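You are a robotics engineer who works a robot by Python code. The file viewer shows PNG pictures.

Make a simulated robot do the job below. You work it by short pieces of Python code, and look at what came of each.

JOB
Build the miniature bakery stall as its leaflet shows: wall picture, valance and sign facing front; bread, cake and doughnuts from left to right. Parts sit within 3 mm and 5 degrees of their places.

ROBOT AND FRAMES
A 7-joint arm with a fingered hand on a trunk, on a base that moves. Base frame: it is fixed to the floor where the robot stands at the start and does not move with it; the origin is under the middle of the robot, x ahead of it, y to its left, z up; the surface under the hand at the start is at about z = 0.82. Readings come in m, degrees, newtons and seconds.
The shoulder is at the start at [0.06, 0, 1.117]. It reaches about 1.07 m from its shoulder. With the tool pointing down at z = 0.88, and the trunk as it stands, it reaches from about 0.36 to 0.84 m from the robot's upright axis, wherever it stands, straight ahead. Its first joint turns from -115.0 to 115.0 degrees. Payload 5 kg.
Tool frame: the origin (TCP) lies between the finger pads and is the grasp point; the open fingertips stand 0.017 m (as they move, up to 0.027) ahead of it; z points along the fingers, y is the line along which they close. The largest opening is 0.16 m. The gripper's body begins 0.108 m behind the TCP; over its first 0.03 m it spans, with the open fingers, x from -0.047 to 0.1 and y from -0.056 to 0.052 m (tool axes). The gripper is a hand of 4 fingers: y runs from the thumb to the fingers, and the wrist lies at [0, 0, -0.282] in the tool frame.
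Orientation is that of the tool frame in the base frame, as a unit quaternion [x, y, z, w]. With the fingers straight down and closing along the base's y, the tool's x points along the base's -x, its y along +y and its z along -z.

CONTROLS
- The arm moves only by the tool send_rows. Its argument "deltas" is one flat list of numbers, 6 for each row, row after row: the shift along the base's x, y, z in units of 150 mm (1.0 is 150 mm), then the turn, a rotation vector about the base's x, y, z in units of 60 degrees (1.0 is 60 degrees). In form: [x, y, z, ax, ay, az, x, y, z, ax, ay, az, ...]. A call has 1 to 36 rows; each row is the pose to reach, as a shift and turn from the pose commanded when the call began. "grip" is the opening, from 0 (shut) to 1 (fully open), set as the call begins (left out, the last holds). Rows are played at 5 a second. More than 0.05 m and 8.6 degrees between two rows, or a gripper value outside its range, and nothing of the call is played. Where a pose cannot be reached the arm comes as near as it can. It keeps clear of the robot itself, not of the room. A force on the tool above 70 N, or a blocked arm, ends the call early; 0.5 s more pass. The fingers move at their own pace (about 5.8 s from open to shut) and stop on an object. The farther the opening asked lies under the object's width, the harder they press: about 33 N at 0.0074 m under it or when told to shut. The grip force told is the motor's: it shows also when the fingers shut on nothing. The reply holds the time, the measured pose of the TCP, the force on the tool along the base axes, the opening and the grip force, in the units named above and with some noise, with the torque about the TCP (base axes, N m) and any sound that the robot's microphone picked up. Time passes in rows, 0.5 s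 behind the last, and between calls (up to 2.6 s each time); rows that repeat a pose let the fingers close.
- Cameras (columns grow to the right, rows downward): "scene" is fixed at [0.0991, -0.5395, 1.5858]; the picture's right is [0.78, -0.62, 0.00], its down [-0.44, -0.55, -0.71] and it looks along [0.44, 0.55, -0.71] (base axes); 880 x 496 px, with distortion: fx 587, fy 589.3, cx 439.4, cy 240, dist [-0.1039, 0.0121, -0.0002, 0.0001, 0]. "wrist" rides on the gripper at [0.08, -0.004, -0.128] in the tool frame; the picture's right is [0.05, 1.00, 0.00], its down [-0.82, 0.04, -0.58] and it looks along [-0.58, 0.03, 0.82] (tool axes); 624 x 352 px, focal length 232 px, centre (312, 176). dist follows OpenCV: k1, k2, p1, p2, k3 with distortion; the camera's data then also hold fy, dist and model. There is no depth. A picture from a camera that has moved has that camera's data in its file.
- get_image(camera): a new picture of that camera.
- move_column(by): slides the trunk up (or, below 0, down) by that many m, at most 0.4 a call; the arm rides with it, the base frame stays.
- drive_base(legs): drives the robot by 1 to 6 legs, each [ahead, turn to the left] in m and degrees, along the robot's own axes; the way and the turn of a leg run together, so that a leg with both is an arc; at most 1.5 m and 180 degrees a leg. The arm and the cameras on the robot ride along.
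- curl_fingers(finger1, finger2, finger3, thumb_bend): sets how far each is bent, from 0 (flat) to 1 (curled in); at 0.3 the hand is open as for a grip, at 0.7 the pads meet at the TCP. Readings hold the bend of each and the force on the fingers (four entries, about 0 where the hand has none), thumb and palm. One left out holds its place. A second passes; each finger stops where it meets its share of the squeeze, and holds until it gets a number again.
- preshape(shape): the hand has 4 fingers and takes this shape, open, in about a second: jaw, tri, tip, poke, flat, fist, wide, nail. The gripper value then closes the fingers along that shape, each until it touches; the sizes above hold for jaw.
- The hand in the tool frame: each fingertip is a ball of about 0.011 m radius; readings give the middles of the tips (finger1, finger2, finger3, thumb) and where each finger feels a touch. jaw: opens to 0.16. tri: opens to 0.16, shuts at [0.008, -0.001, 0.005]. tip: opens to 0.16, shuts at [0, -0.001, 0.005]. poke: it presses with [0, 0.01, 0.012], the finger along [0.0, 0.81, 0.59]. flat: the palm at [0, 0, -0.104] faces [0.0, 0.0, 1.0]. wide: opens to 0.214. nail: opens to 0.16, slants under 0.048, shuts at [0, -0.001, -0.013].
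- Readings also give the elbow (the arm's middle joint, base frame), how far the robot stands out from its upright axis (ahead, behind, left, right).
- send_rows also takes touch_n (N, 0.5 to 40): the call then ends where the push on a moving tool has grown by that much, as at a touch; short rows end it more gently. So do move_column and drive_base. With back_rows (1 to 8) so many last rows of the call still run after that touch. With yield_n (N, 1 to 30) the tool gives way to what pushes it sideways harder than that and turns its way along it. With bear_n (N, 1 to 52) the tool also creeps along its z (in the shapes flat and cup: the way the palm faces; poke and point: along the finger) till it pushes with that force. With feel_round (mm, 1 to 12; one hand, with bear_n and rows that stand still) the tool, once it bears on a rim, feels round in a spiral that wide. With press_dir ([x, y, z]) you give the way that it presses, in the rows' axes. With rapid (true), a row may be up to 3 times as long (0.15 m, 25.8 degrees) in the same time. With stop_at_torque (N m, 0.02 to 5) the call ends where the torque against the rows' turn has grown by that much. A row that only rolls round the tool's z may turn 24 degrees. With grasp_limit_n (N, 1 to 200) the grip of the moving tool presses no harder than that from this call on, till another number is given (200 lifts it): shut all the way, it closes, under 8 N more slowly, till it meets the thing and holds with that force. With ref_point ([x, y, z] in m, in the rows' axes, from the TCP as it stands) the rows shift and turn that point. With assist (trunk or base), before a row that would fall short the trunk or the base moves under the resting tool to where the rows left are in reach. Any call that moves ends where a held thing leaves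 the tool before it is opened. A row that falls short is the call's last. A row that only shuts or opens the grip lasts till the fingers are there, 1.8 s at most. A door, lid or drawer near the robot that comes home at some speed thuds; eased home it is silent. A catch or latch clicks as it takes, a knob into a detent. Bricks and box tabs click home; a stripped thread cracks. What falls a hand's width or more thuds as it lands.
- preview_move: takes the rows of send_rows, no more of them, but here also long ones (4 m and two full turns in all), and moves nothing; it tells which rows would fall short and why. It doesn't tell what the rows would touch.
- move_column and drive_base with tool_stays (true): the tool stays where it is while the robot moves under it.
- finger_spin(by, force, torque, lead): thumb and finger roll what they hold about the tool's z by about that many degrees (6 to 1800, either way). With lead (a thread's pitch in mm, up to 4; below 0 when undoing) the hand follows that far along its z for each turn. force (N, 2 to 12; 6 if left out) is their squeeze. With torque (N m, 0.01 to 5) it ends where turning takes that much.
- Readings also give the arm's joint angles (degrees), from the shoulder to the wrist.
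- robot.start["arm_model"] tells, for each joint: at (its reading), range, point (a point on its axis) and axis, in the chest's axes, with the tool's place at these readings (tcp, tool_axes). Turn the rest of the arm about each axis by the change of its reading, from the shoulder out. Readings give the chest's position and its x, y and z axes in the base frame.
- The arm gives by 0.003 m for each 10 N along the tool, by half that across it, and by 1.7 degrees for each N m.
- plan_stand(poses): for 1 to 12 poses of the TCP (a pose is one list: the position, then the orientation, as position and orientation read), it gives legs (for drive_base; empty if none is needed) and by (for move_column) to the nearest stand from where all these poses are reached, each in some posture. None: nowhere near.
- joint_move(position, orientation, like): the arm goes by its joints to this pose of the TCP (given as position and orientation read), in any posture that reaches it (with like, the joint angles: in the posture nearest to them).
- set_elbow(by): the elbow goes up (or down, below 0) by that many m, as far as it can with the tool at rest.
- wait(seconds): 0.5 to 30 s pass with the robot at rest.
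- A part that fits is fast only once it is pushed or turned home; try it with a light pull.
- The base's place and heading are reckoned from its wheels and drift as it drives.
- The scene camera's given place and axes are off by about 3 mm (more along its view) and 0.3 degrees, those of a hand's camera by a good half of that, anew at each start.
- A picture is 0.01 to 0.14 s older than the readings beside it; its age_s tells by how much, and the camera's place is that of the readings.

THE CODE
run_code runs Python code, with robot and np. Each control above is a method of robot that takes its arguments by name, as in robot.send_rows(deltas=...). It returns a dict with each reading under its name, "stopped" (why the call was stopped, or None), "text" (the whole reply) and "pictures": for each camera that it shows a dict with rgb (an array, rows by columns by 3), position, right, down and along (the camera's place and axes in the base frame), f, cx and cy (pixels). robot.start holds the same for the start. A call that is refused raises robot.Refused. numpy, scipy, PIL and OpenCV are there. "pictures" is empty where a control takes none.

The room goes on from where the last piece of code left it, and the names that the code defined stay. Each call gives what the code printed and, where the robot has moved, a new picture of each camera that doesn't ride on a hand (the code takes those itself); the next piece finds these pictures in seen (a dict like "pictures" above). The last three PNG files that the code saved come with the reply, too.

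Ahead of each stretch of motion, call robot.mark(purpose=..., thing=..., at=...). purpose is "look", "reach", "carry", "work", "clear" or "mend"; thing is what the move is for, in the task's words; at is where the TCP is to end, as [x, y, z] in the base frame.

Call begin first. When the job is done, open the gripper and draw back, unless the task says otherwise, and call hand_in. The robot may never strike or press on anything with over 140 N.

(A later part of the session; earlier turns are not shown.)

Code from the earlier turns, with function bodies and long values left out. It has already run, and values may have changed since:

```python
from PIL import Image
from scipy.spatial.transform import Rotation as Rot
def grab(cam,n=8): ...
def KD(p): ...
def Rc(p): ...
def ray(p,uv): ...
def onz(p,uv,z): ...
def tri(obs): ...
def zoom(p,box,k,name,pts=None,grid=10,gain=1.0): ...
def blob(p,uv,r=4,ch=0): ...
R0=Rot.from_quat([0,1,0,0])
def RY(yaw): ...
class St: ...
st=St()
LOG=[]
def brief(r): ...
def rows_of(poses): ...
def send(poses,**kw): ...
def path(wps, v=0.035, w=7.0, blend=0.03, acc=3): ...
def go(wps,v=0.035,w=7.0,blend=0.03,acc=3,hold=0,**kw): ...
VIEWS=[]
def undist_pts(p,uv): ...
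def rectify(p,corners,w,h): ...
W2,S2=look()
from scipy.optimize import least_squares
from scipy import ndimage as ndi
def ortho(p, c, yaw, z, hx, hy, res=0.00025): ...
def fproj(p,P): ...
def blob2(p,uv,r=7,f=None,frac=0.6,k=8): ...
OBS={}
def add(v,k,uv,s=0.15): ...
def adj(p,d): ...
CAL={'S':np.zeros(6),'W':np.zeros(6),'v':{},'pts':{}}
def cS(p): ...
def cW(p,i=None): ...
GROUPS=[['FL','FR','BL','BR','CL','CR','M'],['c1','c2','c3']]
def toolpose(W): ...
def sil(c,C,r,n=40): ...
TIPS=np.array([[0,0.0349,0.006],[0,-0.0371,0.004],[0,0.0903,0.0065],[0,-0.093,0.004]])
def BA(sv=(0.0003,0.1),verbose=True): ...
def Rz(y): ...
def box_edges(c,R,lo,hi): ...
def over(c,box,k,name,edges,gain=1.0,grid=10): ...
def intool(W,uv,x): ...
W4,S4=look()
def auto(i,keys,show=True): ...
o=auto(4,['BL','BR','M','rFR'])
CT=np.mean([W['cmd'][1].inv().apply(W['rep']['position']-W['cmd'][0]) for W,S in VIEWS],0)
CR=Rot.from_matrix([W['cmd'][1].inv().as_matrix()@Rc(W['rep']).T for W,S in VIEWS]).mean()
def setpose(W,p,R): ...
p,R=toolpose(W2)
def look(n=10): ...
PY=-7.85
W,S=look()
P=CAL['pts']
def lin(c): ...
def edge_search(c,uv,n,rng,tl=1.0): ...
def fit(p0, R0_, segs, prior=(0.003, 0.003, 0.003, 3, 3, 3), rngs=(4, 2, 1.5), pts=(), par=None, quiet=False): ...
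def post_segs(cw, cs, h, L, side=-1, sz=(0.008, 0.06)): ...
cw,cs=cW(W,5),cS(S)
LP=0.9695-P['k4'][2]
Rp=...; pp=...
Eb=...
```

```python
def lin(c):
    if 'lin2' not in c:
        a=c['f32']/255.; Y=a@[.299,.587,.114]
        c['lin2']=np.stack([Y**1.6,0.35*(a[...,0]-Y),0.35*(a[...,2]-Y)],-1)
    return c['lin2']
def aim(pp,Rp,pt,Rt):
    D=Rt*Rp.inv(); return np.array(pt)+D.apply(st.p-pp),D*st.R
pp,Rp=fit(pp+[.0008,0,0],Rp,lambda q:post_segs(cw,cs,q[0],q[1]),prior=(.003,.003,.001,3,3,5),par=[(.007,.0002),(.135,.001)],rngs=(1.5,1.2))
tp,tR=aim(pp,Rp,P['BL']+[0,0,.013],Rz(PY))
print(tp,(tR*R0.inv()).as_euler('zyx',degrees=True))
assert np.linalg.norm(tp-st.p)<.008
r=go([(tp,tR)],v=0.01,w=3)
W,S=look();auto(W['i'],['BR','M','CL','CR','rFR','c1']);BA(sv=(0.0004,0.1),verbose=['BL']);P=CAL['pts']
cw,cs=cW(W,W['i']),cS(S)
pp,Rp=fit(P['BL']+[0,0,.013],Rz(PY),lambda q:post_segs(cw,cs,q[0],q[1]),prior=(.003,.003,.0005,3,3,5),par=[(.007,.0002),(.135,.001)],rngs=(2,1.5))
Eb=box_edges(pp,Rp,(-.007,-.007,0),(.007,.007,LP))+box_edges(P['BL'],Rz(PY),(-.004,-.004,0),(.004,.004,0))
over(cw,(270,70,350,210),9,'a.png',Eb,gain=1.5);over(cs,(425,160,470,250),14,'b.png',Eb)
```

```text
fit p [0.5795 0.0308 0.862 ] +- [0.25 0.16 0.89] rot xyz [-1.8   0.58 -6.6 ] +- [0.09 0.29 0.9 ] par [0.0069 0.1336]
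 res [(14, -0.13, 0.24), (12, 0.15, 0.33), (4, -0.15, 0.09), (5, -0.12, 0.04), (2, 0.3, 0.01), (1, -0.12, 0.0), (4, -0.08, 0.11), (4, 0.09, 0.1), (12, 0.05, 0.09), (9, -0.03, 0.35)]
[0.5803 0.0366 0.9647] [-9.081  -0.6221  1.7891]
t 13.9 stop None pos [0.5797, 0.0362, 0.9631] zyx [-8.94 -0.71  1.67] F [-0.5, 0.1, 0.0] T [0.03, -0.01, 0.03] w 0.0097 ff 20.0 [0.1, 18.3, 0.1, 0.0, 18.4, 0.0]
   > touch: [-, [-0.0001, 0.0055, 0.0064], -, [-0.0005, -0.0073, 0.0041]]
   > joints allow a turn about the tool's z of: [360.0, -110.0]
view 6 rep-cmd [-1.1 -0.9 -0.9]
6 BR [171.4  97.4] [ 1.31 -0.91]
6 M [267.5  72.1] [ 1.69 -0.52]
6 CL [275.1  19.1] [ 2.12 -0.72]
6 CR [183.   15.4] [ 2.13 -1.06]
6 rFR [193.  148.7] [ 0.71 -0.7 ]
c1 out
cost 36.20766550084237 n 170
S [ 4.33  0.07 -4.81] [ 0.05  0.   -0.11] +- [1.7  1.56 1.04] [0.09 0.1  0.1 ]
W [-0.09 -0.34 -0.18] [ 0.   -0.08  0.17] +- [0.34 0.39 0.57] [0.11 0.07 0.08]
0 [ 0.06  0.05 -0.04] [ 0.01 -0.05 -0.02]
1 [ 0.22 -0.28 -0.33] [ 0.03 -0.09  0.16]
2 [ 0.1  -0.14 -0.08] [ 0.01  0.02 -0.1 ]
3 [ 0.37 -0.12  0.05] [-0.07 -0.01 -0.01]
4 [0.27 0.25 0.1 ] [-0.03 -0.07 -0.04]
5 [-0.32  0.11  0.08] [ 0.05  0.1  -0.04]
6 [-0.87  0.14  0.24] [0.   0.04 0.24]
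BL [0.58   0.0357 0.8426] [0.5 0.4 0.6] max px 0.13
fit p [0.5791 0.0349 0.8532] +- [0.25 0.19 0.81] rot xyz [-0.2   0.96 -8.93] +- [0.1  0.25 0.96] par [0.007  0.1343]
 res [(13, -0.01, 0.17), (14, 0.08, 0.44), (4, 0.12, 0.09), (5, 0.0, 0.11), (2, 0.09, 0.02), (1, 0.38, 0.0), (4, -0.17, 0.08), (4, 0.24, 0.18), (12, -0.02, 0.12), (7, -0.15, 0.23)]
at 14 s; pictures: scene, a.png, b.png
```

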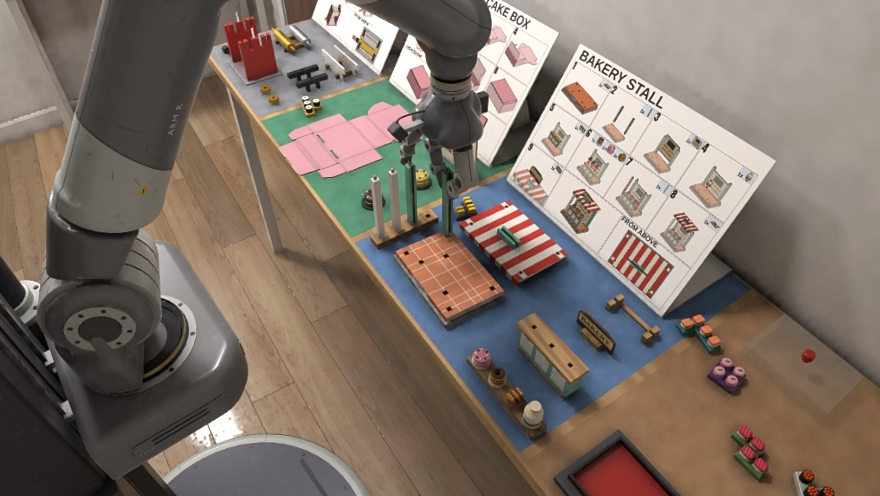

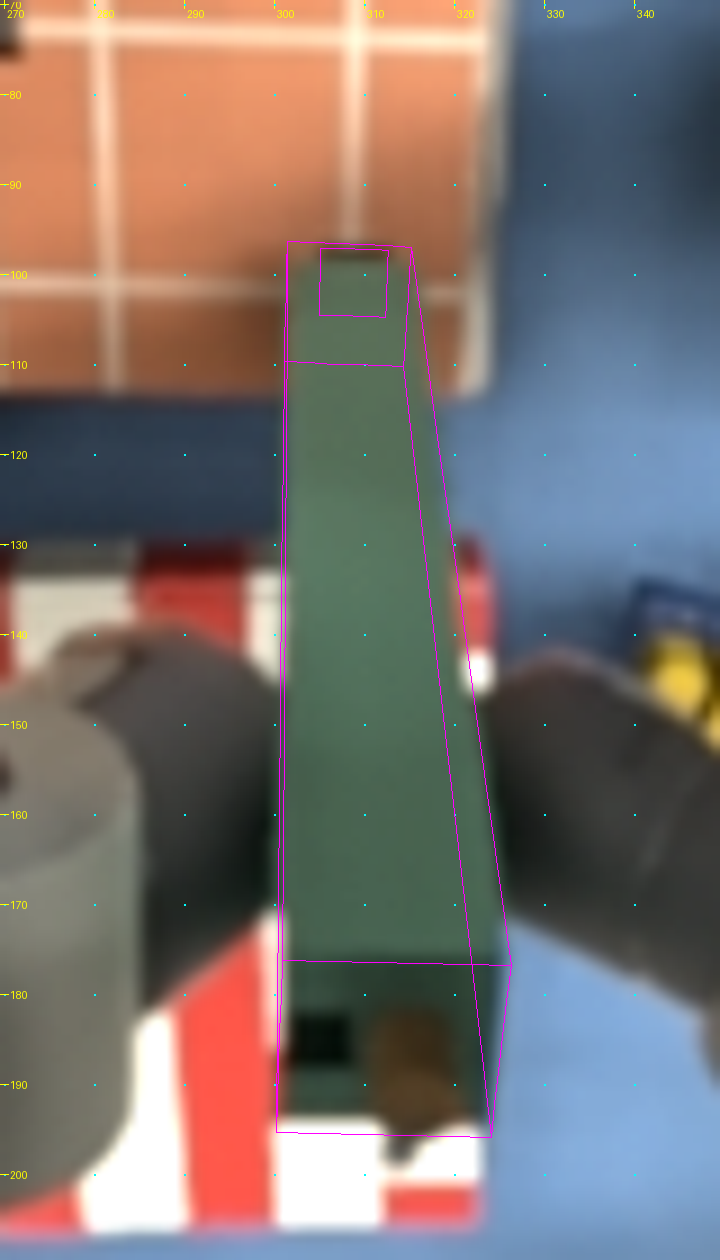

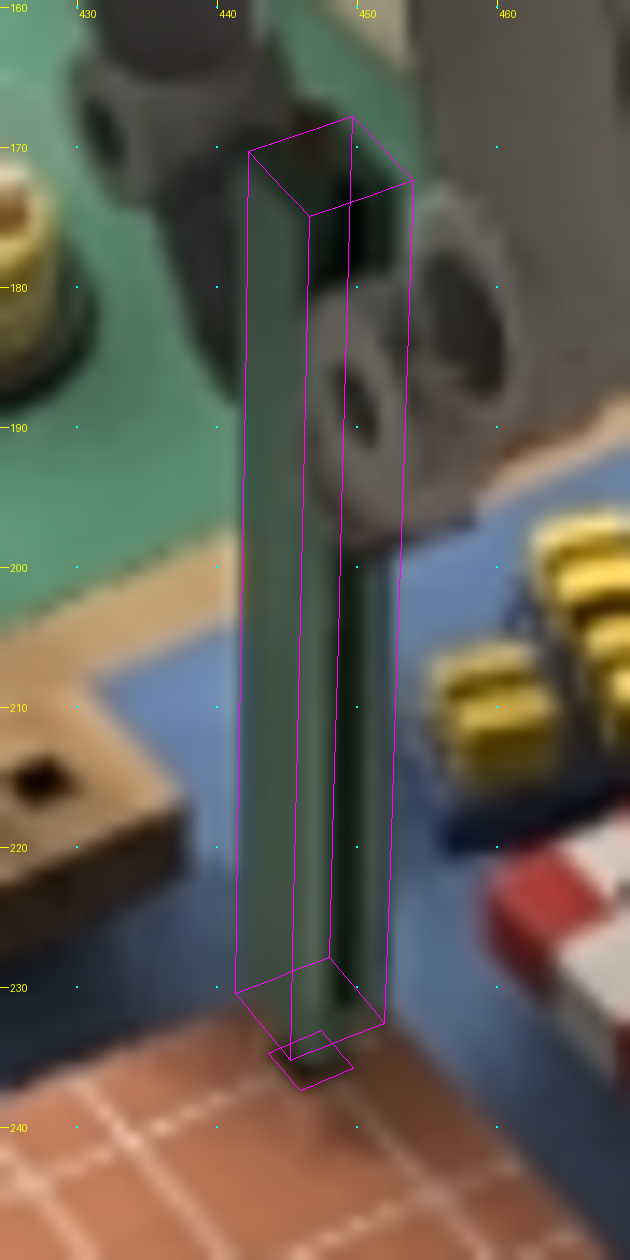

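```python
def down(dz,step=0.002,dxy=(0,0),R=None,**kw):
    n=int(np.ceil(dz/step-1e-9)); R=st.R if R is None else R
    return send([(st.p+[dxy[0],dxy[1],-dz*(i+1)/n],R) for i in range(n)],**kw)
xy=st.p[:2]+[.0004,.0005]
r=down(0.016,0.0018,(.0004,.0005),touch_n=5)
W,S=look()
zoom(W,(270,70,350,210),7,'a.png',gain=1.5);zoom(S,(425,160,470,250),11,'b.png')
```

```text
t 16.4 stop stopped in row 9: the force on the tool changed by as much as was asked; the commanded pose now lies on the row's line, as far along as the tool got pos [0.5811, 0.0363, 0.9518] zyx [-8.94 -0.71  1.67] F [-0.3, 0.3, 1.4] T [0.01, 0.01, -0.03] w 0.0097 ff 20.4 [0.0, 18.7, 0.0, 0.0, 19.0, 0.1]
   > touch: [-, [-0.0002, 0.0074, 0.0063], -, [0.0003, -0.0072, 0.0041]]
   > joints allow a turn about the tool's z of: [360.0, -110.0]
   > stopped in row 9: the force on the tool changed by as much as was asked; the commanded pose now lies on the row's line, as far along as the tool got
view 7 rep-cmd [0.7 0.3 0.6]
at 16 s; pictures: scene, a.png, b.png
```

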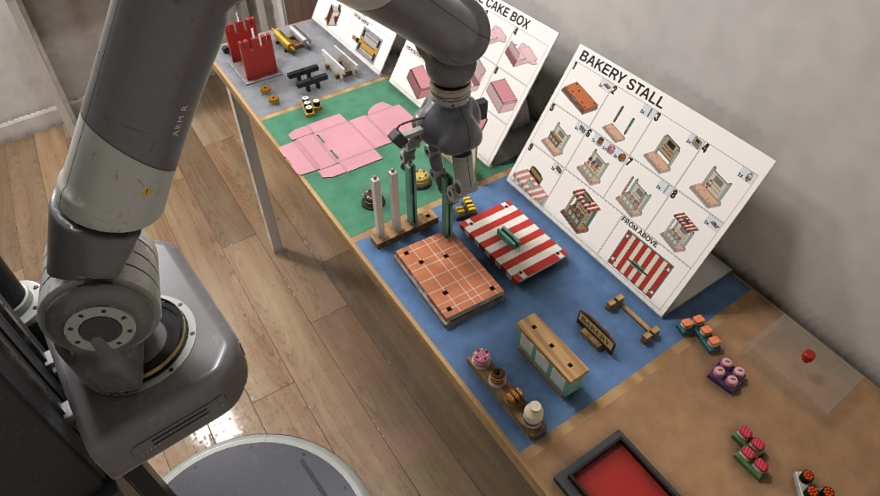

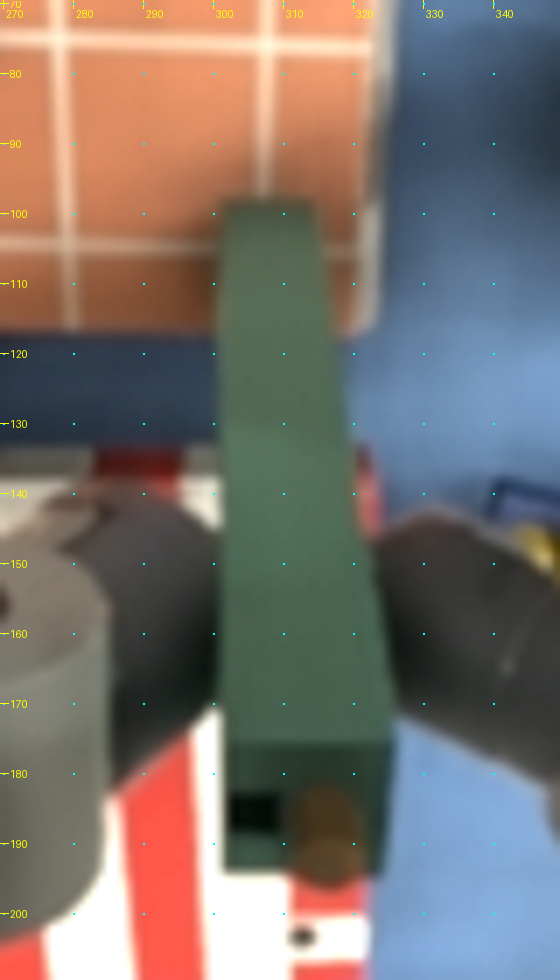

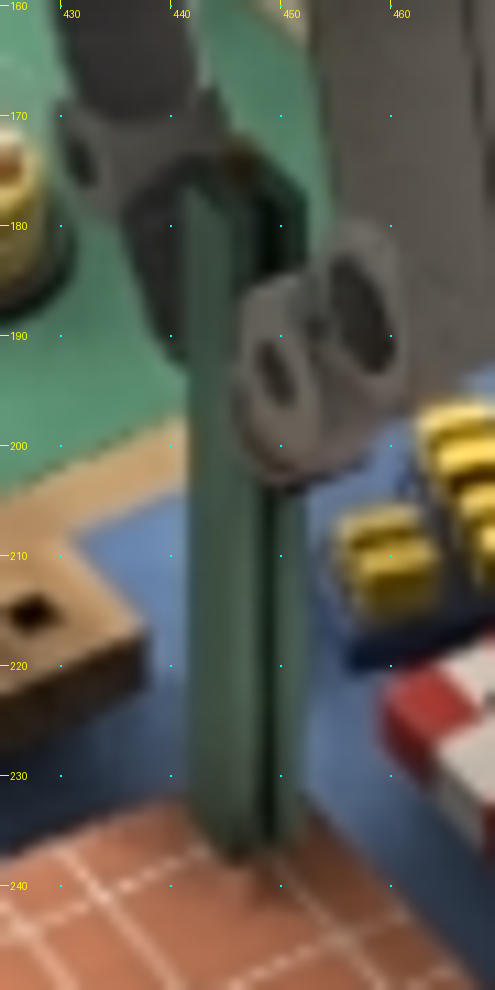

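```python
def send(poses,**kw):
    p0=st.p.copy();Rs=st.R
    r=robot.send_rows(deltas=rows_of(poses),**kw)
    if r['stopped']:
        m=np.array(r['position'],float)
        c=robot.get_image(camera='wrist')['pictures']['wrist']; m=(m+toolpose(c)[0])/2
        pts=[(p0,Rs)]+list(poses);best=None
        for (a,Ra),(b,Rb) in zip(pts[:-1],pts[1:]):
            a=np.array(a);b=np.array(b);t=np.clip(np.dot(m-a,b-a)/(np.dot(b-a,b-a)+1e-12),0,1);q=a+t*(b-a)
            if best is None or np.linalg.norm(q-m)<best[0]: best=(np.linalg.norm(q-m),q,Rot.from_rotvec((Rb*Ra.inv()).as_rotvec()*t)*Ra)
        st.p,st.R=best[1],best[2]
    elif 'bear_n' in kw or 'yield_n' in kw:
        st.p=np.array(r['position'],float);st.R=poses[-1][1]
    else:
        st.p=np.array(poses[-1][0],float); st.R=poses[-1][1]
    st.last=r; LOG.append((st.p.copy(),st.R,{k:v for k,v in r.items() if k!='pictures'})); brief(r); return r
def brief(r):
    R=Rot.from_quat(r['orientation']); e=(R*R0.inv()).as_euler('zyx',degrees=True)
    print('t',r['t'],'stop',r['stopped'] and r['stopped'][:70],'cmd',st.p,'pos',r['position'],'zyx',np.round(e,1),'F',r['force'],'T',r['wrist_torque'],'w',r['gripper_width'],r['finger forces'])
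    known={'stopped','text','t','position','orientation','force','wrist_torque','gripper_width','finger_force','shape','bend','finger forces','fingertips','joint angles','elbow','trunk travel left (down, up)','robot x, y, heading','stands out','chest position','chest axes',"joints allow a turn about the tool's z of"}
    for l in r['text'].split('\n'):
        if l.split(':')[0] not in known and 'changed by as much as was asked' not in l: print('   >',l)
st.p[:2]=xy;st.p[2]=0.9521;W['cmd']=(st.p.copy(),st.R);setpose(W,*W['cmd'])
zs=st.p[2]
robot.mark(purpose='work',thing='green back post',at=[*xy,0.950])
r=send([(np.r_[xy,zs-d],st.R) for d in(.0015,.003,.004,.004,.004)])
W,S=look()
zoom(W,(270,70,350,210),7,'a.png',gain=1.5);zoom(S,(425,160,470,250),11,'b.png')
def pnp(W,keys,sv=(0.002,0.3),show=True):
    c=cW(W);d=np.zeros(6)
    for it in range(2):
        ob=[];c2=adj(c,d)
        for k in keys:
            uv=fproj(c2,P[k])[0]
            if not(10<uv[0]<614 and 9<uv[1]<340): continue
            rr=(0.0095 if k[0]!='r' else 0.006)*232/np.dot(P[k]-c['position'],c['along']);b=blob2(W,uv,rr);b=blob2(W,b,rr);ob.append((P[k],b))
        X=np.array([o[0] for o in ob]);U=np.array([o[1] for o in ob])
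        s=least_squares(lambda d:np.r_[((fproj(adj(c,d),X)-U)/.15).ravel(),d/np.r_[[sv[0]]*3,[np.radians(sv[1])]*3]],d,x_scale=1e-3,loss='soft_l1');d=s.x
    c2=adj(c,d)
    Rt=Rot.from_matrix(Rc(c2).T@Rc(c)); tcp=c2['position']+Rt.apply(W['cmd'][0]-c['position'])
    if show: print('pnp tcp',tcp,'vs cmd',np.round((tcp-W['cmd'][0])*1e3,2),np.round(Rt.as_rotvec(degrees=True),2),'res',np.round(np.linalg.norm(fproj(c2,X)-U,axis=1),2))
    c2['tcp']=tcp
    return c2
for i in (7,8):
    cw=pnp(VIEWS[i][0],['BR','M','CL','CR','rFR']);cs=cS(VIEWS[i][1])
    pp,Rp=fit(P['BL'],Rz(PY),lambda q:post_segs(cw,cs,.007,.134),prior=(.003,.003,.002,3,3,5),rngs=(2,1.5))
```

```text
t 17.5 stop None cmd [0.5807 0.0371 0.9481] pos [0.5817, 0.037, 0.9508] zyx [-8.9 -0.8  1.7] F [0.4, -0.3, 9.2] T [0.03, 0.03, 0.02] w 0.01 [0.0, 19.8, 0.0, 0.0, 20.8, 0.1]
   > mean force: [-0.38, -0.62, 9.07]
   > touch: [-, [-0.0002, 0.0074, 0.0059], -, [-0.0003, -0.0064, 0.0044]]
view 8 rep-cmd [ 0.7 -0.1  2.7]
pnp tcp [0.5814 0.0369 0.9521] vs cmd [ 0.64 -0.19  0.05] [-0.09  0.04  0.23] res [0.04 0.02 0.04 0.07 0.03]
fit p [0.5803 0.0356 0.8424] +- [0.17 0.17 0.42] rot xyz [-0.53  0.48 -8.02] +- [0.09 0.12 0.86] par []
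 res [(14, 0.09, 0.39), (11, 0.05, 0.44), (4, -0.06, 0.09), (5, -0.04, 0.05), (2, 0.18, 0.0), (1, 0.21, 0.0), (4, -0.13, 0.06), (4, 0.09, 0.08), (12, 0.04, 0.04), (9, -0.05, 0.36)]
pnp tcp [0.5818 0.0375 0.951 ] vs cmd [1.09 0.39 2.88] [-0.21 -0.05  0.24] res [0.08 0.07 0.01 0.03 0.08]
fit p [0.5798 0.0354 0.8443] +- [0.22 0.23 0.61] rot xyz [ -0.43   0.15 -12.67] +- [0.14 0.17 1.28] par []
 res [(14, -0.03, 0.2), (13, 0.3, 0.48), (4, 0.07, 0.24), (5, -0.09, 0.38), (2, 0.02, 0.09), 0, 0, (3, -0.72, 0.52), (12, -0.03, 0.02), (4, -0.12, 0.13)]
at 18 s; pictures: scene, a.png, b.png
```

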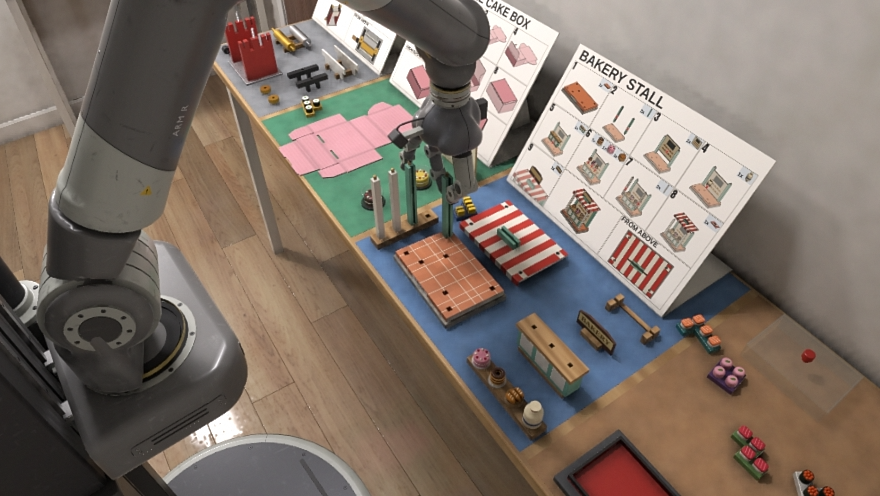

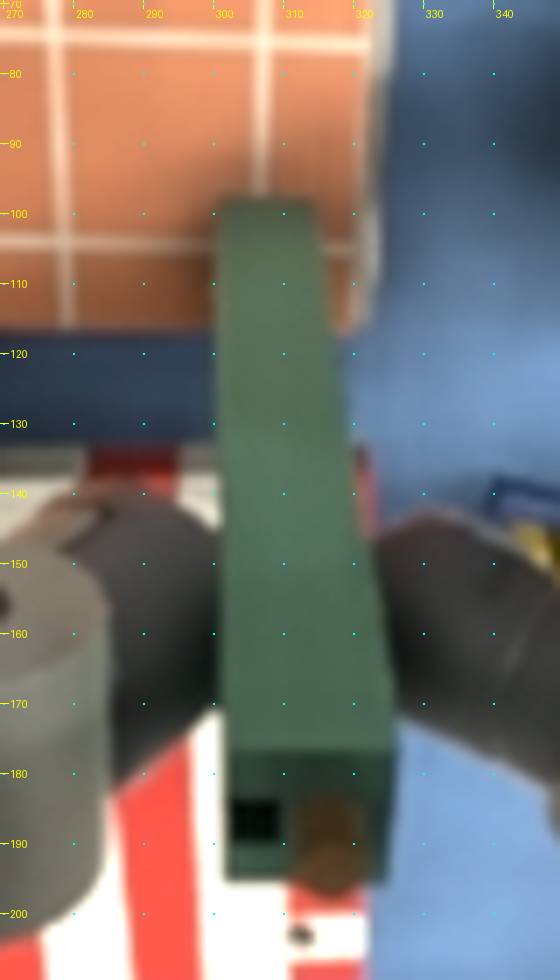

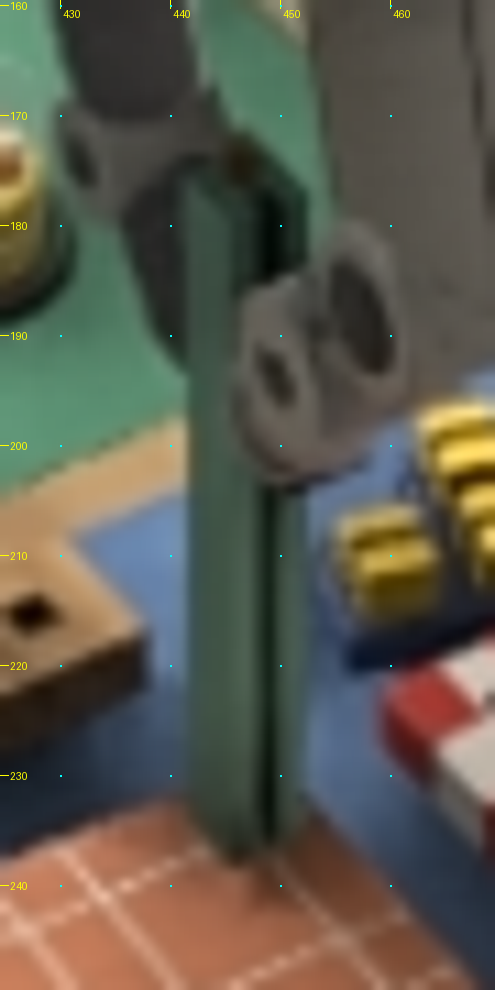

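```python
r=send([(np.r_[xy,zs+d],st.R) for d in(-.001,.001,.002,.002,.002,.002)])
W,S=look()
cw=pnp(W,['BR','M','CL','CR','rFR']);cs=cS(S)
pp,Rp=fit(P['BL']+[0,0,.001],Rz(PY),lambda q:post_segs(cw,cs,.007,.134),prior=(.003,.003,.002,3,3,5),rngs=(2,1.5))
zoom(W,(270,70,350,210),7,'a.png',gain=1.5);zoom(S,(425,160,470,250),11,'b.png')
for k in('FL','FR','BR','M'): print(k,blob2(S,OBS[('S',k)][0],5)-OBS[('S',k)][0])
```

```text
t 18.8 stop None cmd [0.5807 0.0371 0.9541] pos [0.5819, 0.0368, 0.9511] zyx [-8.9 -0.7  1.6] F [-0.3, -0.4, -0.2] T [-0.04, 0.03, 0.02] w 0.0099 [0.0, 19.1, 0.1, 0.0, 19.4, 0.0]
   > mean force: [-0.02, 0.38, 0.02]
   > touch: [-, [-0.0002, 0.0066, 0.0065], -, [-0.0005, -0.0064, 0.0046]]
view 9 rep-cmd [ 0.3  1.2 -1.7]
pnp tcp [0.5817 0.0374 0.953 ] vs cmd [ 1.    0.28 -1.1 ] [-0.08  0.07  0.25] res [0.15 0.09 0.09 0.11 0.11]
fit p [0.58   0.0357 0.8454] +- [0.22 0.23 0.62] rot xyz [ -0.1    0.04 -11.44] +- [0.15 0.16 1.36] par []
 res [(14, -0.01, 0.28), (14, 0.24, 0.33), (4, 0.1, 0.23), (5, -0.04, 0.32), (2, 0.12, 0.07), (1, 0.51, 0.0), 0, (4, -0.5, 0.48), (12, -0.03, 0.04), (5, -0.17, 0.16)]
FL [0.017  0.0052]
FR [ 0.0189 -0.0279]
BR [0.0117 0.0264]
M [-0.0118  0.0199]
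at 19 s; pictures: scene, a.png, b.png
```

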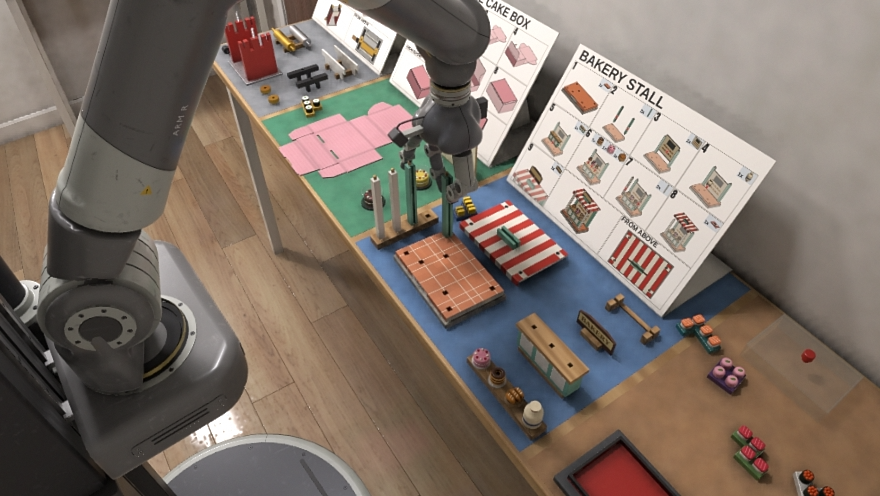

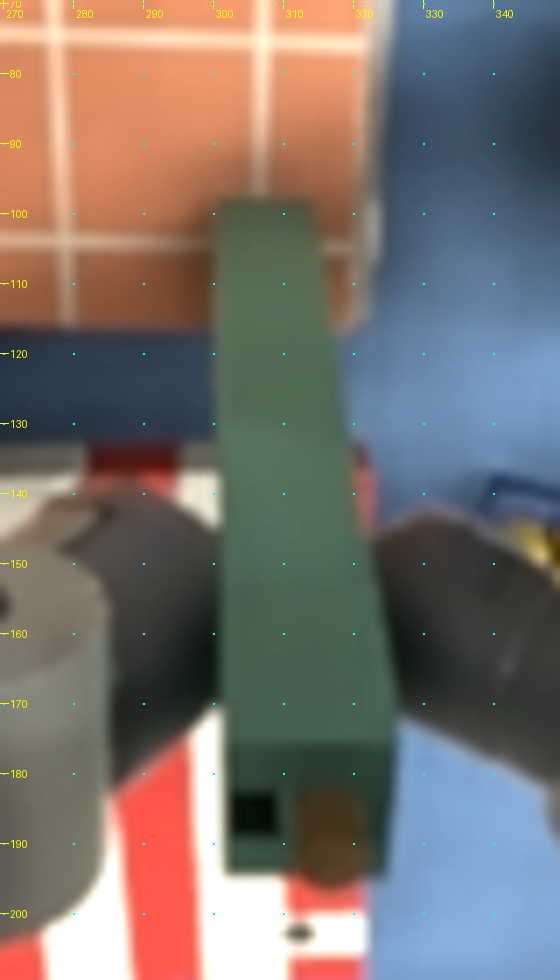

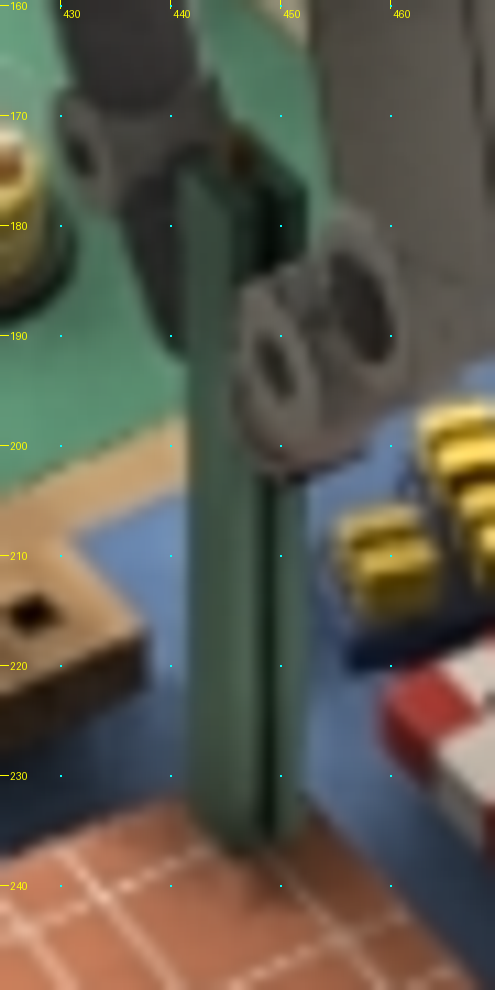

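```python
r=send([(np.r_[xy,zs-d],st.R) for d in(.001,.004,.007,.009,.009,.009)])
W,S=look()
cw=pnp(W,['BR','M','CL','CR','rFR'],sv=(.01,.4));cs=cS(S)
pp,Rp=fit(P['BL']+[0,0,-.0005],Rz(PY),lambda q:post_segs(cw,cs,.007,.134),prior=(.003,.003,.002,3,3,1),rngs=(3,2,1.5))
ims=[zoom(VIEWS[i][1],(432,215,462,245),16,None,gain=1.3) for i in(7,8,9,10)]
ims2=[zoom(VIEWS[i][1],(432,160,462,190),16,None,gain=2) for i in(7,8,9,10)]
Image.fromarray(np.vstack([np.hstack(ims),np.hstack(ims2)])).save('a.png')
```

```text
t 20.1 stop None cmd [0.5807 0.0371 0.9431] pos [0.5816, 0.0379, 0.9497] zyx [-8.8 -0.9  1.7] F [-0.5, -1.2, 15.5] T [0.01, -0.01, 0.0] w 0.0104 [0.0, 22.7, 0.0, 0.1, 23.9, 0.1]
   > mean force: [-0.64, -0.65, 15.99]
   > touch: [-, [0.0004, 0.0064, 0.0052], -, [-0.0001, -0.0077, 0.0035]]
view 10 rep-cmd [-0.2  0.3  5.3]
pnp tcp [0.5821 0.0378 0.9495] vs cmd [1.37 0.67 6.43] [-0.24 -0.11  0.22] res [0.1  0.02 0.04 0.1  0.03]
fit p [0.5802 0.0361 0.8428] +- [0.18 0.19 0.55] rot xyz [-0.01  0.6  -8.54] +- [0.12 0.15 0.94] par []
 res [(13, -0.02, 0.27), (14, 0.29, 0.54), (4, -0.02, 0.15), (5, -0.16, 0.13), (2, 0.61, 0.0), 0, 0, (4, -0.26, 0.23), (12, 0.02, 0.1), (6, -0.2, 0.32)]
at 20 s; pictures: scene, a.png
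```

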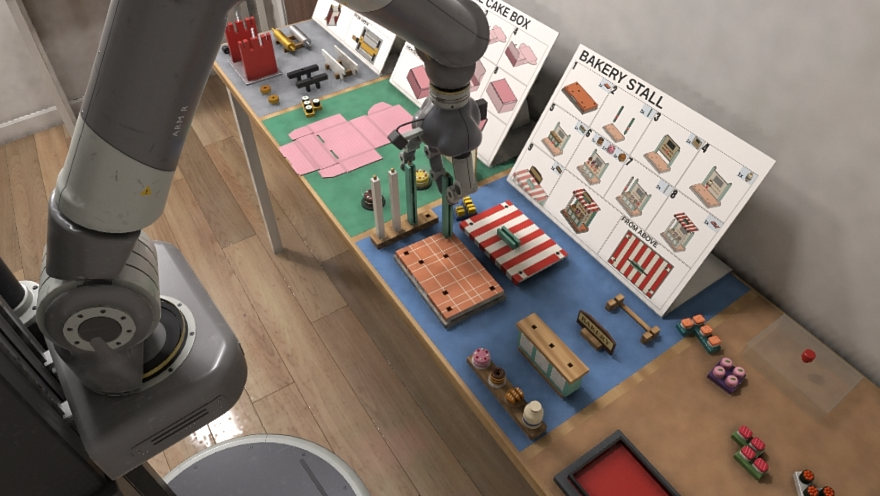

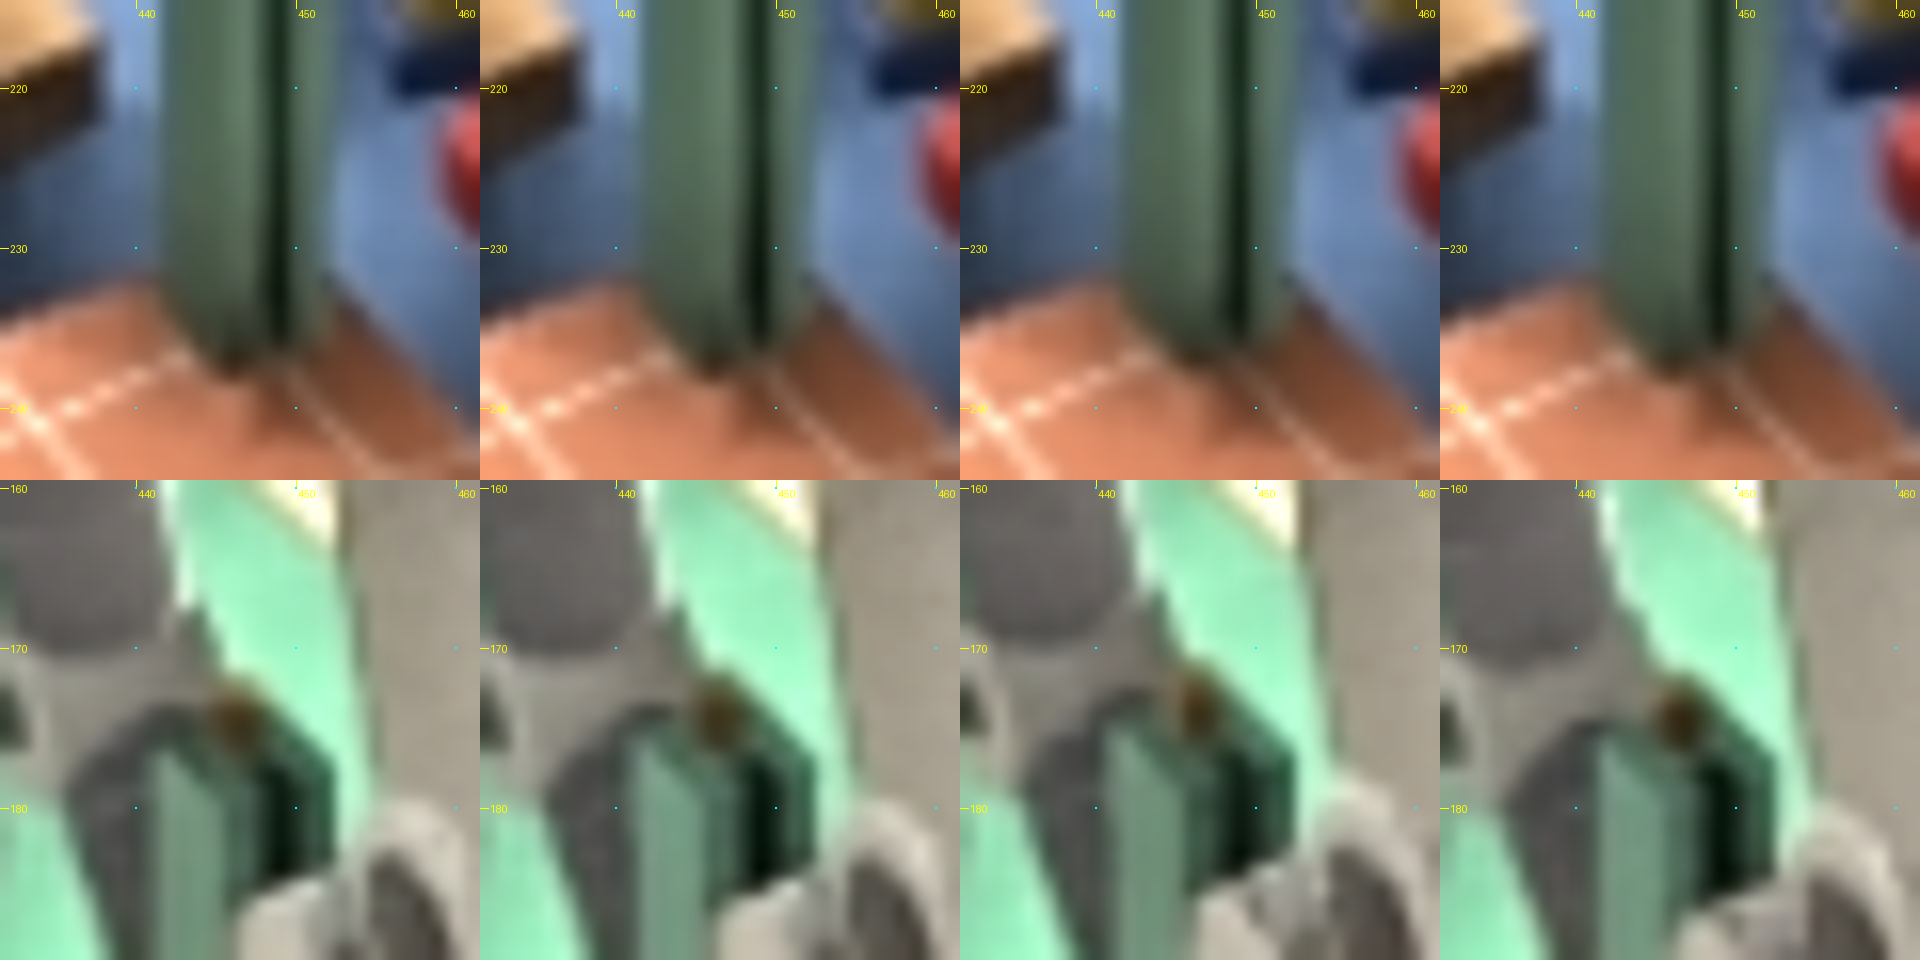

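```python
print(st.last['fingertips'],st.last['bend'])
def RP(yaw,t=3.0): return Rz(yaw)*Rot.from_euler('x',t,degrees=True)*R0
G3=np.mean([P['g3'+k] for k in('FR','FL','BR','BL')],0);print(G3)
robot.mark(purpose='clear',thing='green back post',at=[*xy,1.01])
r=send([(np.r_[xy,zs-.002],st.R)]*3,grip=0.22)
robot.mark(purpose='reach',thing='second green back post',at=[G3[0],G3[1],0.945])
r=go([(np.r_[xy,1.016],st.R,0.014),((G3[0],G3[1],1.012),RP(-5.2),0.018),((G3[0],G3[1]-.0002,0.945),RP(-5.2))],v=0.03)
W,S=look()
cw=pnp(W,['BR','M','CL','CR']);cs=cS(S)
Eb=box_edges(P['BL'],Rz(PY),(-.007,-.007,0),(.007,.007,.134))+box_edges(G3,Rz(-5.2),(-.007,-.007,-.134),(.007,.007,0))
over(cw,(150,60,380,230),6,'a.png',Eb,gain=1.5);over(cs,(360,125,465,255),8,'b.png',Eb)
```

```text
[[0.0301, 0.0954, 0.0045], [-0.0005, 0.0141, 0.0052], [-0.0307, 0.0948, 0.0042], [0.0003, -0.0169, 0.0029]] [0.27, 0.69, 0.27, 0.67]
[0.5565 0.1089 0.9697]
t 21.2 stop None cmd [0.5807 0.0371 0.9501] pos [0.5796, 0.0378, 0.9494] zyx [-8.9 -0.7  1.6] F [0.2, 0.2, 0.6] T [0.01, -0.01, -0.01] w 0.0354 [0.0, 0.1, 0.0, 0.0, 0.0, 0.0]
   > mean force: [0.13, 0.22, 0.69]
t 23.6 stop None cmd [0.5565 0.1087 0.945 ] pos [0.5569, 0.1081, 0.9442] zyx [-5.3 -0.5  3. ] F [-0.5, -0.3, 0.4] T [-0.01, 0.03, 0.01] w 0.0364 [0.1, 0.0, 0.0, 0.0, 0.0, 0.0]
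view 11 rep-cmd [ 0.4  0.5 -2.6]
pnp tcp [0.5568 0.1086 0.9438] vs cmd [ 0.33 -0.13 -1.17] [-0.01 -0.25 -0.02] res [0.07 0.08 0.02 0.07]
at 24 s; pictures: scene, a.png, b.png
```

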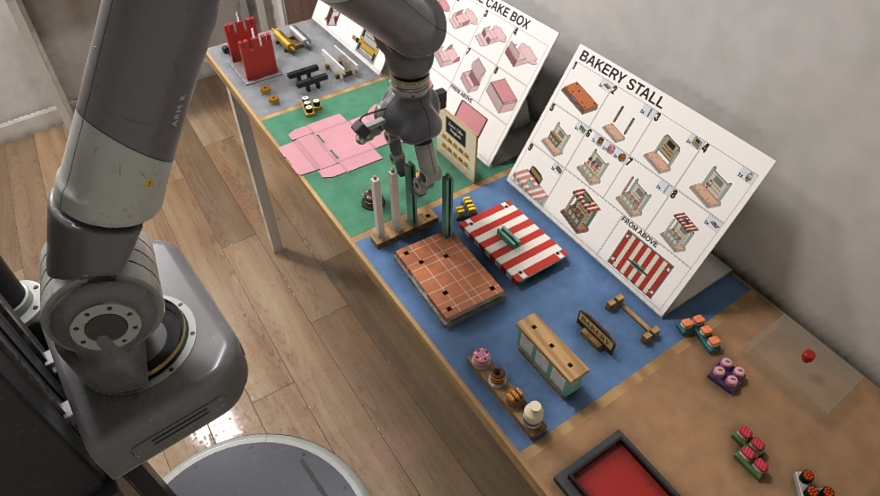

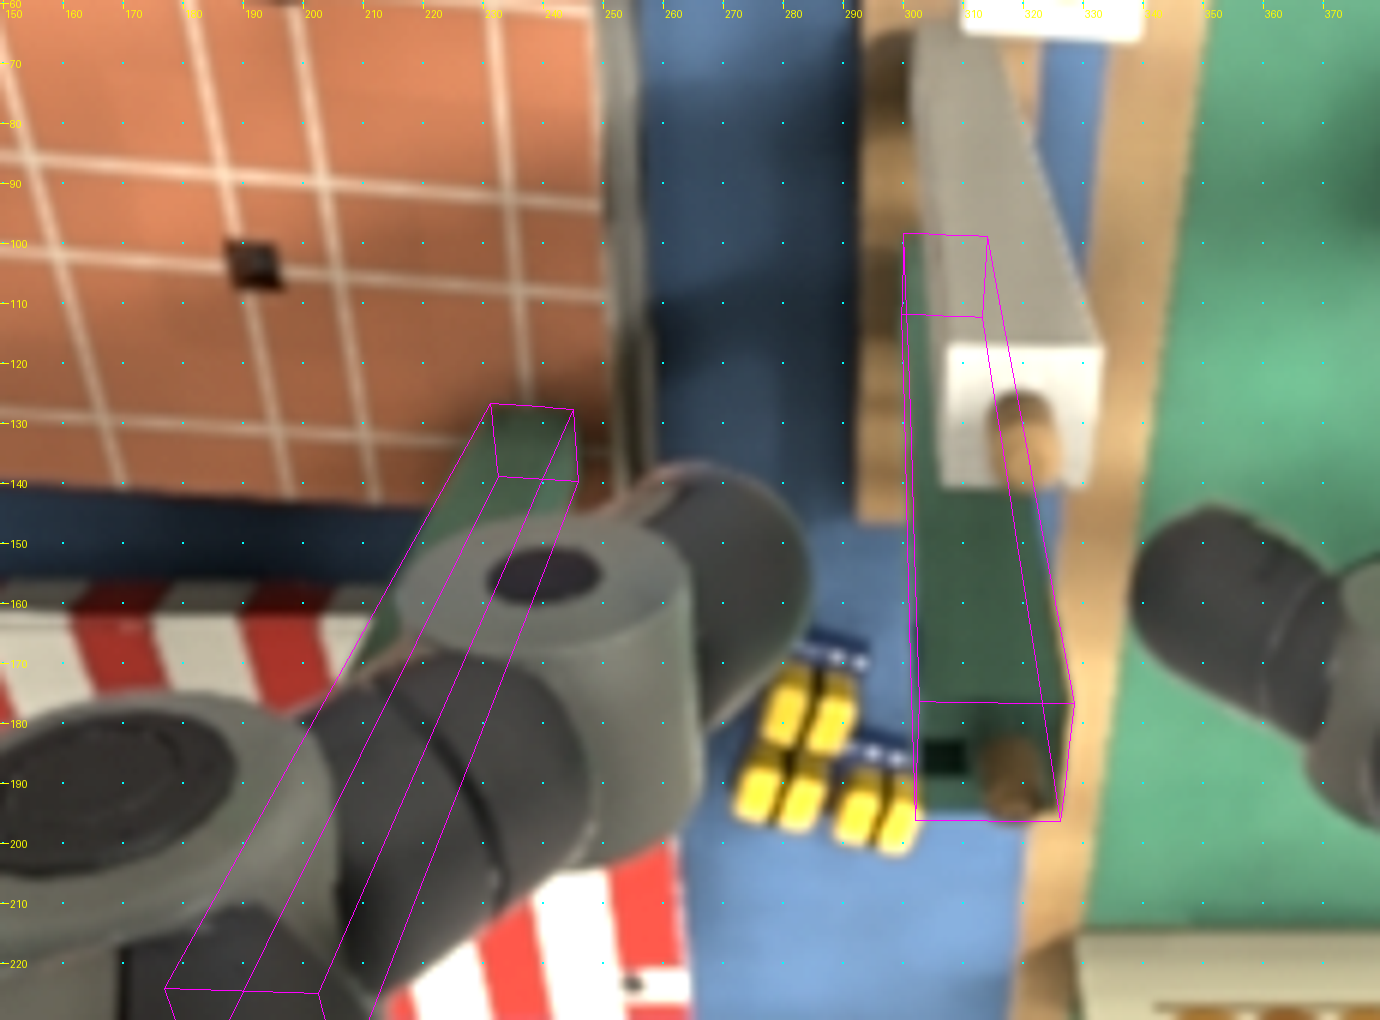

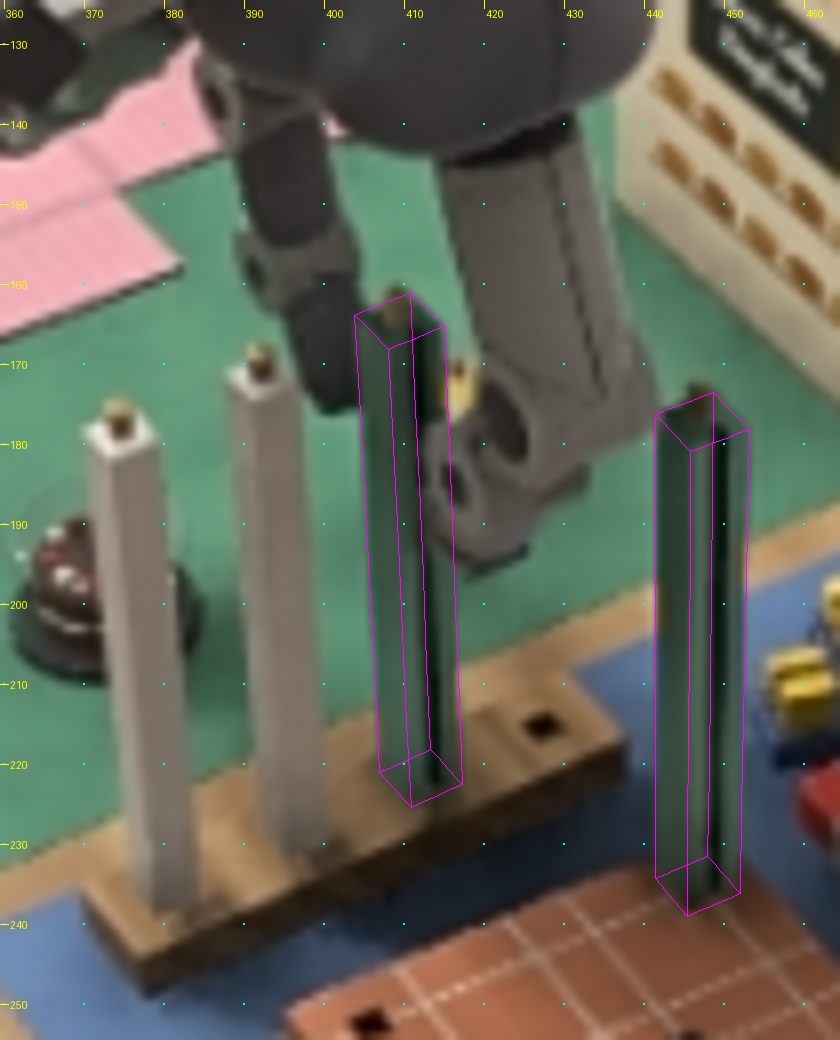

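```python
def eul(R):
    e=(R*R0.inv()).as_euler('ZYX',degrees=True)
    if e[0]>100:e[0]-=360
    return e
def ueul(e): return Rot.from_euler('ZYX',e,degrees=True)*R0
def path(wps,v=0.035,w=7.0,blend=0.03,acc=3):
    P=[st.p.copy()]+[np.array(x[0],float) for x in wps]
    V=[eul(st.R)]+[eul(x[1]) for x in wps]
    B=[0]+[x[2] if len(x)>2 else blend for x in wps]
    Q=[np.r_[p,q] for p,q in zip(P,V)]
    pts=[Q[0]]
    for i in range(1,len(Q)-1):
        l0=np.linalg.norm(P[i]-P[i-1])+1e-9;l1=np.linalg.norm(P[i+1]-P[i])+1e-9
        a=Q[i]+(Q[i-1]-Q[i])*min(.5 if i>1 else .9,B[i]/l0); b=Q[i]+(Q[i+1]-Q[i])*min(.5 if i<len(Q)-2 else .9,B[i]/l1)
        for t in np.linspace(0,1,20): pts.append((1-t)**2*a+2*t*(1-t)*Q[i]+t*t*b)
    pts.append(Q[-1]); pts=np.array(pts)
    d=np.diff(pts,axis=0); s=np.r_[0,np.cumsum(np.maximum(np.linalg.norm(d[:,:3],axis=1)/v,np.linalg.norm(d[:,3:],axis=1)/w)+1e-9)]
    n=1
    while True:
        k=np.arange(n); sp=np.minimum(1,np.minimum(k+1,n-k)/(acc+1))
        if sp.sum()>=s[-1]: break
        n+=1
    u=np.cumsum(sp)/sp.sum()*s[-1]
    X=np.array([np.interp(u,s,pts[:,j]) for j in range(6)]).T
    return [(x[:3],ueul(x[3:])) for x in X]
BR=P['BR'];Y2=PY-180
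wps=[(np.r_[st.p[:2],1.022],RP(-5.2),0.02),((0.535,0.035,1.025),RP(-70),0.04),((BR[0],BR[1]+.0003,1.015),RP(Y2),0.02),((BR[0],BR[1]+.0003,0.9655),RP(Y2))]
ps=path(wps,v=0.03,w=8.3);print(len(ps))
pv=robot.preview_move(deltas=rows_of(ps));print(pv['text'])
assert 'every row is in reach' in pv['text']
r=send([(st.p,st.R)],grip=0.0,grasp_limit_n=20)
assert 0.007<r['gripper_width']<0.016
robot.mark(purpose='carry',thing='second green back post',at=[BR[0],BR[1],0.952])
r=go(wps,v=0.03,w=8.3)
W,S=look()
print(r['joint angles'])
cw=cW(W);cs=cS(S)
Eb=box_edges(P['BR']+[0,0,.014],Rz(PY),(-.007,-.007,0),(.007,.007,.134))+box_edges(P['BL'],Rz(PY),(-.007,-.007,0),(.007,.007,.134))
for k in('FL','FR','BR','M','CL','CR','c1','rFR'):Eb+=box_edges(P[k],Rz(PY),(-.004,-.004,0),(.004,.004,0))
over(cw,(0,0,624,352),2,'a.png',Eb,gain=1.3,grid=50);over(cs,(460,180,530,300),10,'b.png',Eb)
```

```text
29
would fall short: row 26, 27, 28, 29 (row 26: joint 7 at its end (1 is at the shoulder); short by 0.003 m and 92.0 degrees; another posture of the arm reaches the last pose; with assist the robot looks for a place from which the rows are in reach)
fingertips at the last pose, as now bent (base frame): [[0.574, -0.232, 0.984], [0.557, -0.135, 0.96], [0.514, -0.222, 0.984], [0.565, -0.077, 0.959]]
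Traceback (most recent call last):
  File "code24", line 31, in <module>
    assert 'every row is in reach' in pv['text']
           ^^^^^^^^^^^^^^^^^^^^^^^^^^^^^^^^^^^^^
AssertionError
at 24 s; pictures: scene
```

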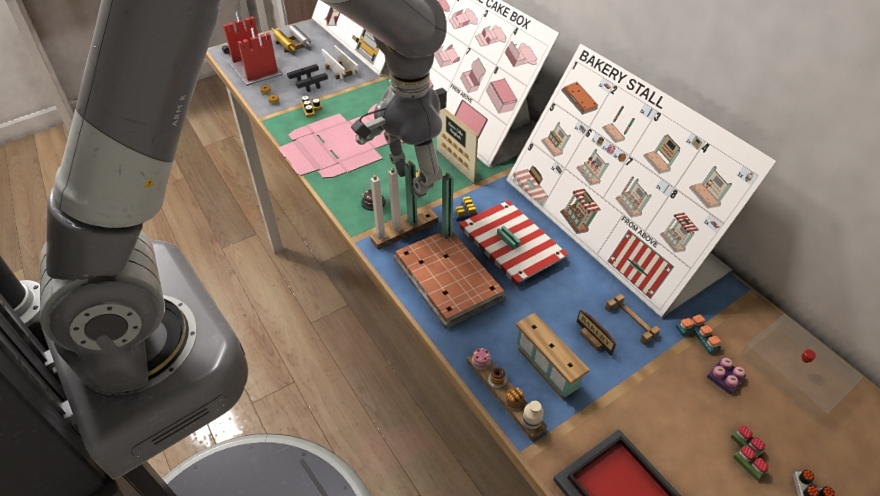

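```python
def rows_of(poses):
    d=[];prev=np.zeros(3)
    for p,R in poses:
        v=(R*st.R.inv()).as_rotvec(degrees=True);n=np.linalg.norm(v)
        if n>1e-6:
            v2=v*(n-360)/n
            if np.linalg.norm(v2-prev)<np.linalg.norm(v-prev): v=v2
        prev=v
        d+=list((np.array(p)-st.p)/.15)+list(v/60)
    return [float(x) for x in d]
pv=robot.preview_move(deltas=rows_of(ps));print(pv['text'])
assert 'every row is in reach' in pv['text']
r=send([(st.p,st.R)],grip=0.0,grasp_limit_n=20)
assert 0.007<r['gripper_width']<0.016
robot.mark(purpose='carry',thing='second green back post',at=[BR[0],BR[1],0.952])
r=go(wps,v=0.03,w=8.3)
W,S=look()
print(r['joint angles'])
cw=cW(W);cs=cS(S)
Eb=box_edges(P['BR']+[0,0,.014],Rz(PY),(-.007,-.007,0),(.007,.007,.134))+box_edges(P['BL'],Rz(PY),(-.007,-.007,0),(.007,.007,.134))
for k in('FL','FR','BR','M','CL','CR','c1','rFR'):Eb+=box_edges(P[k],Rz(PY),(-.004,-.004,0),(.004,.004,0))
over(cw,(0,0,624,352),2,'a.png',Eb,gain=1.3,grid=50);over(cs,(460,180,530,300),10,'b.png',Eb)
```

```text
every row is in reach
fingertips at the last pose, as now bent (base frame): [[0.574, -0.232, 0.984], [0.557, -0.135, 0.96], [0.514, -0.222, 0.984], [0.565, -0.077, 0.959]]
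t 25.5 stop None cmd [0.5565 0.1087 0.945 ] pos [0.5569, 0.1083, 0.944] zyx [-5.3 -0.5  3.1] F [0.4, 0.4, -0.6] T [0.01, -0.02, 0.01] w 0.012 [0.0, 17.1, 0.0, 0.1, 17.2, 0.0]
   > mean force: [-0.1, -0.19, -0.06]
   > touch: [-, [-0.0001, 0.0064, 0.005], -, [-0.0002, -0.0071, 0.0035]]
t 31.8 stop None cmd [ 0.5606 -0.1066  0.9655] pos [0.5599, -0.1066, 0.9644] zyx [172.2   0.3  -3. ] F [0.1, 0.2, 1.0] T [-0.01, 0.01, 0.01] w 0.0115 [0.0, 17.3, 0.0, 0.0, 17.6, 0.0]
   > touch: [-, [0.0003, 0.0069, 0.0048], -, [0.0, -0.0069, 0.0038]]
view 12 rep-cmd [ 1.2 -1.6  0.1]
[8.1, 21.6, -2.7, 107.2, -18.6, 59.6, 72.8]
at 32 s; pictures: scene, a.png, b.png
```

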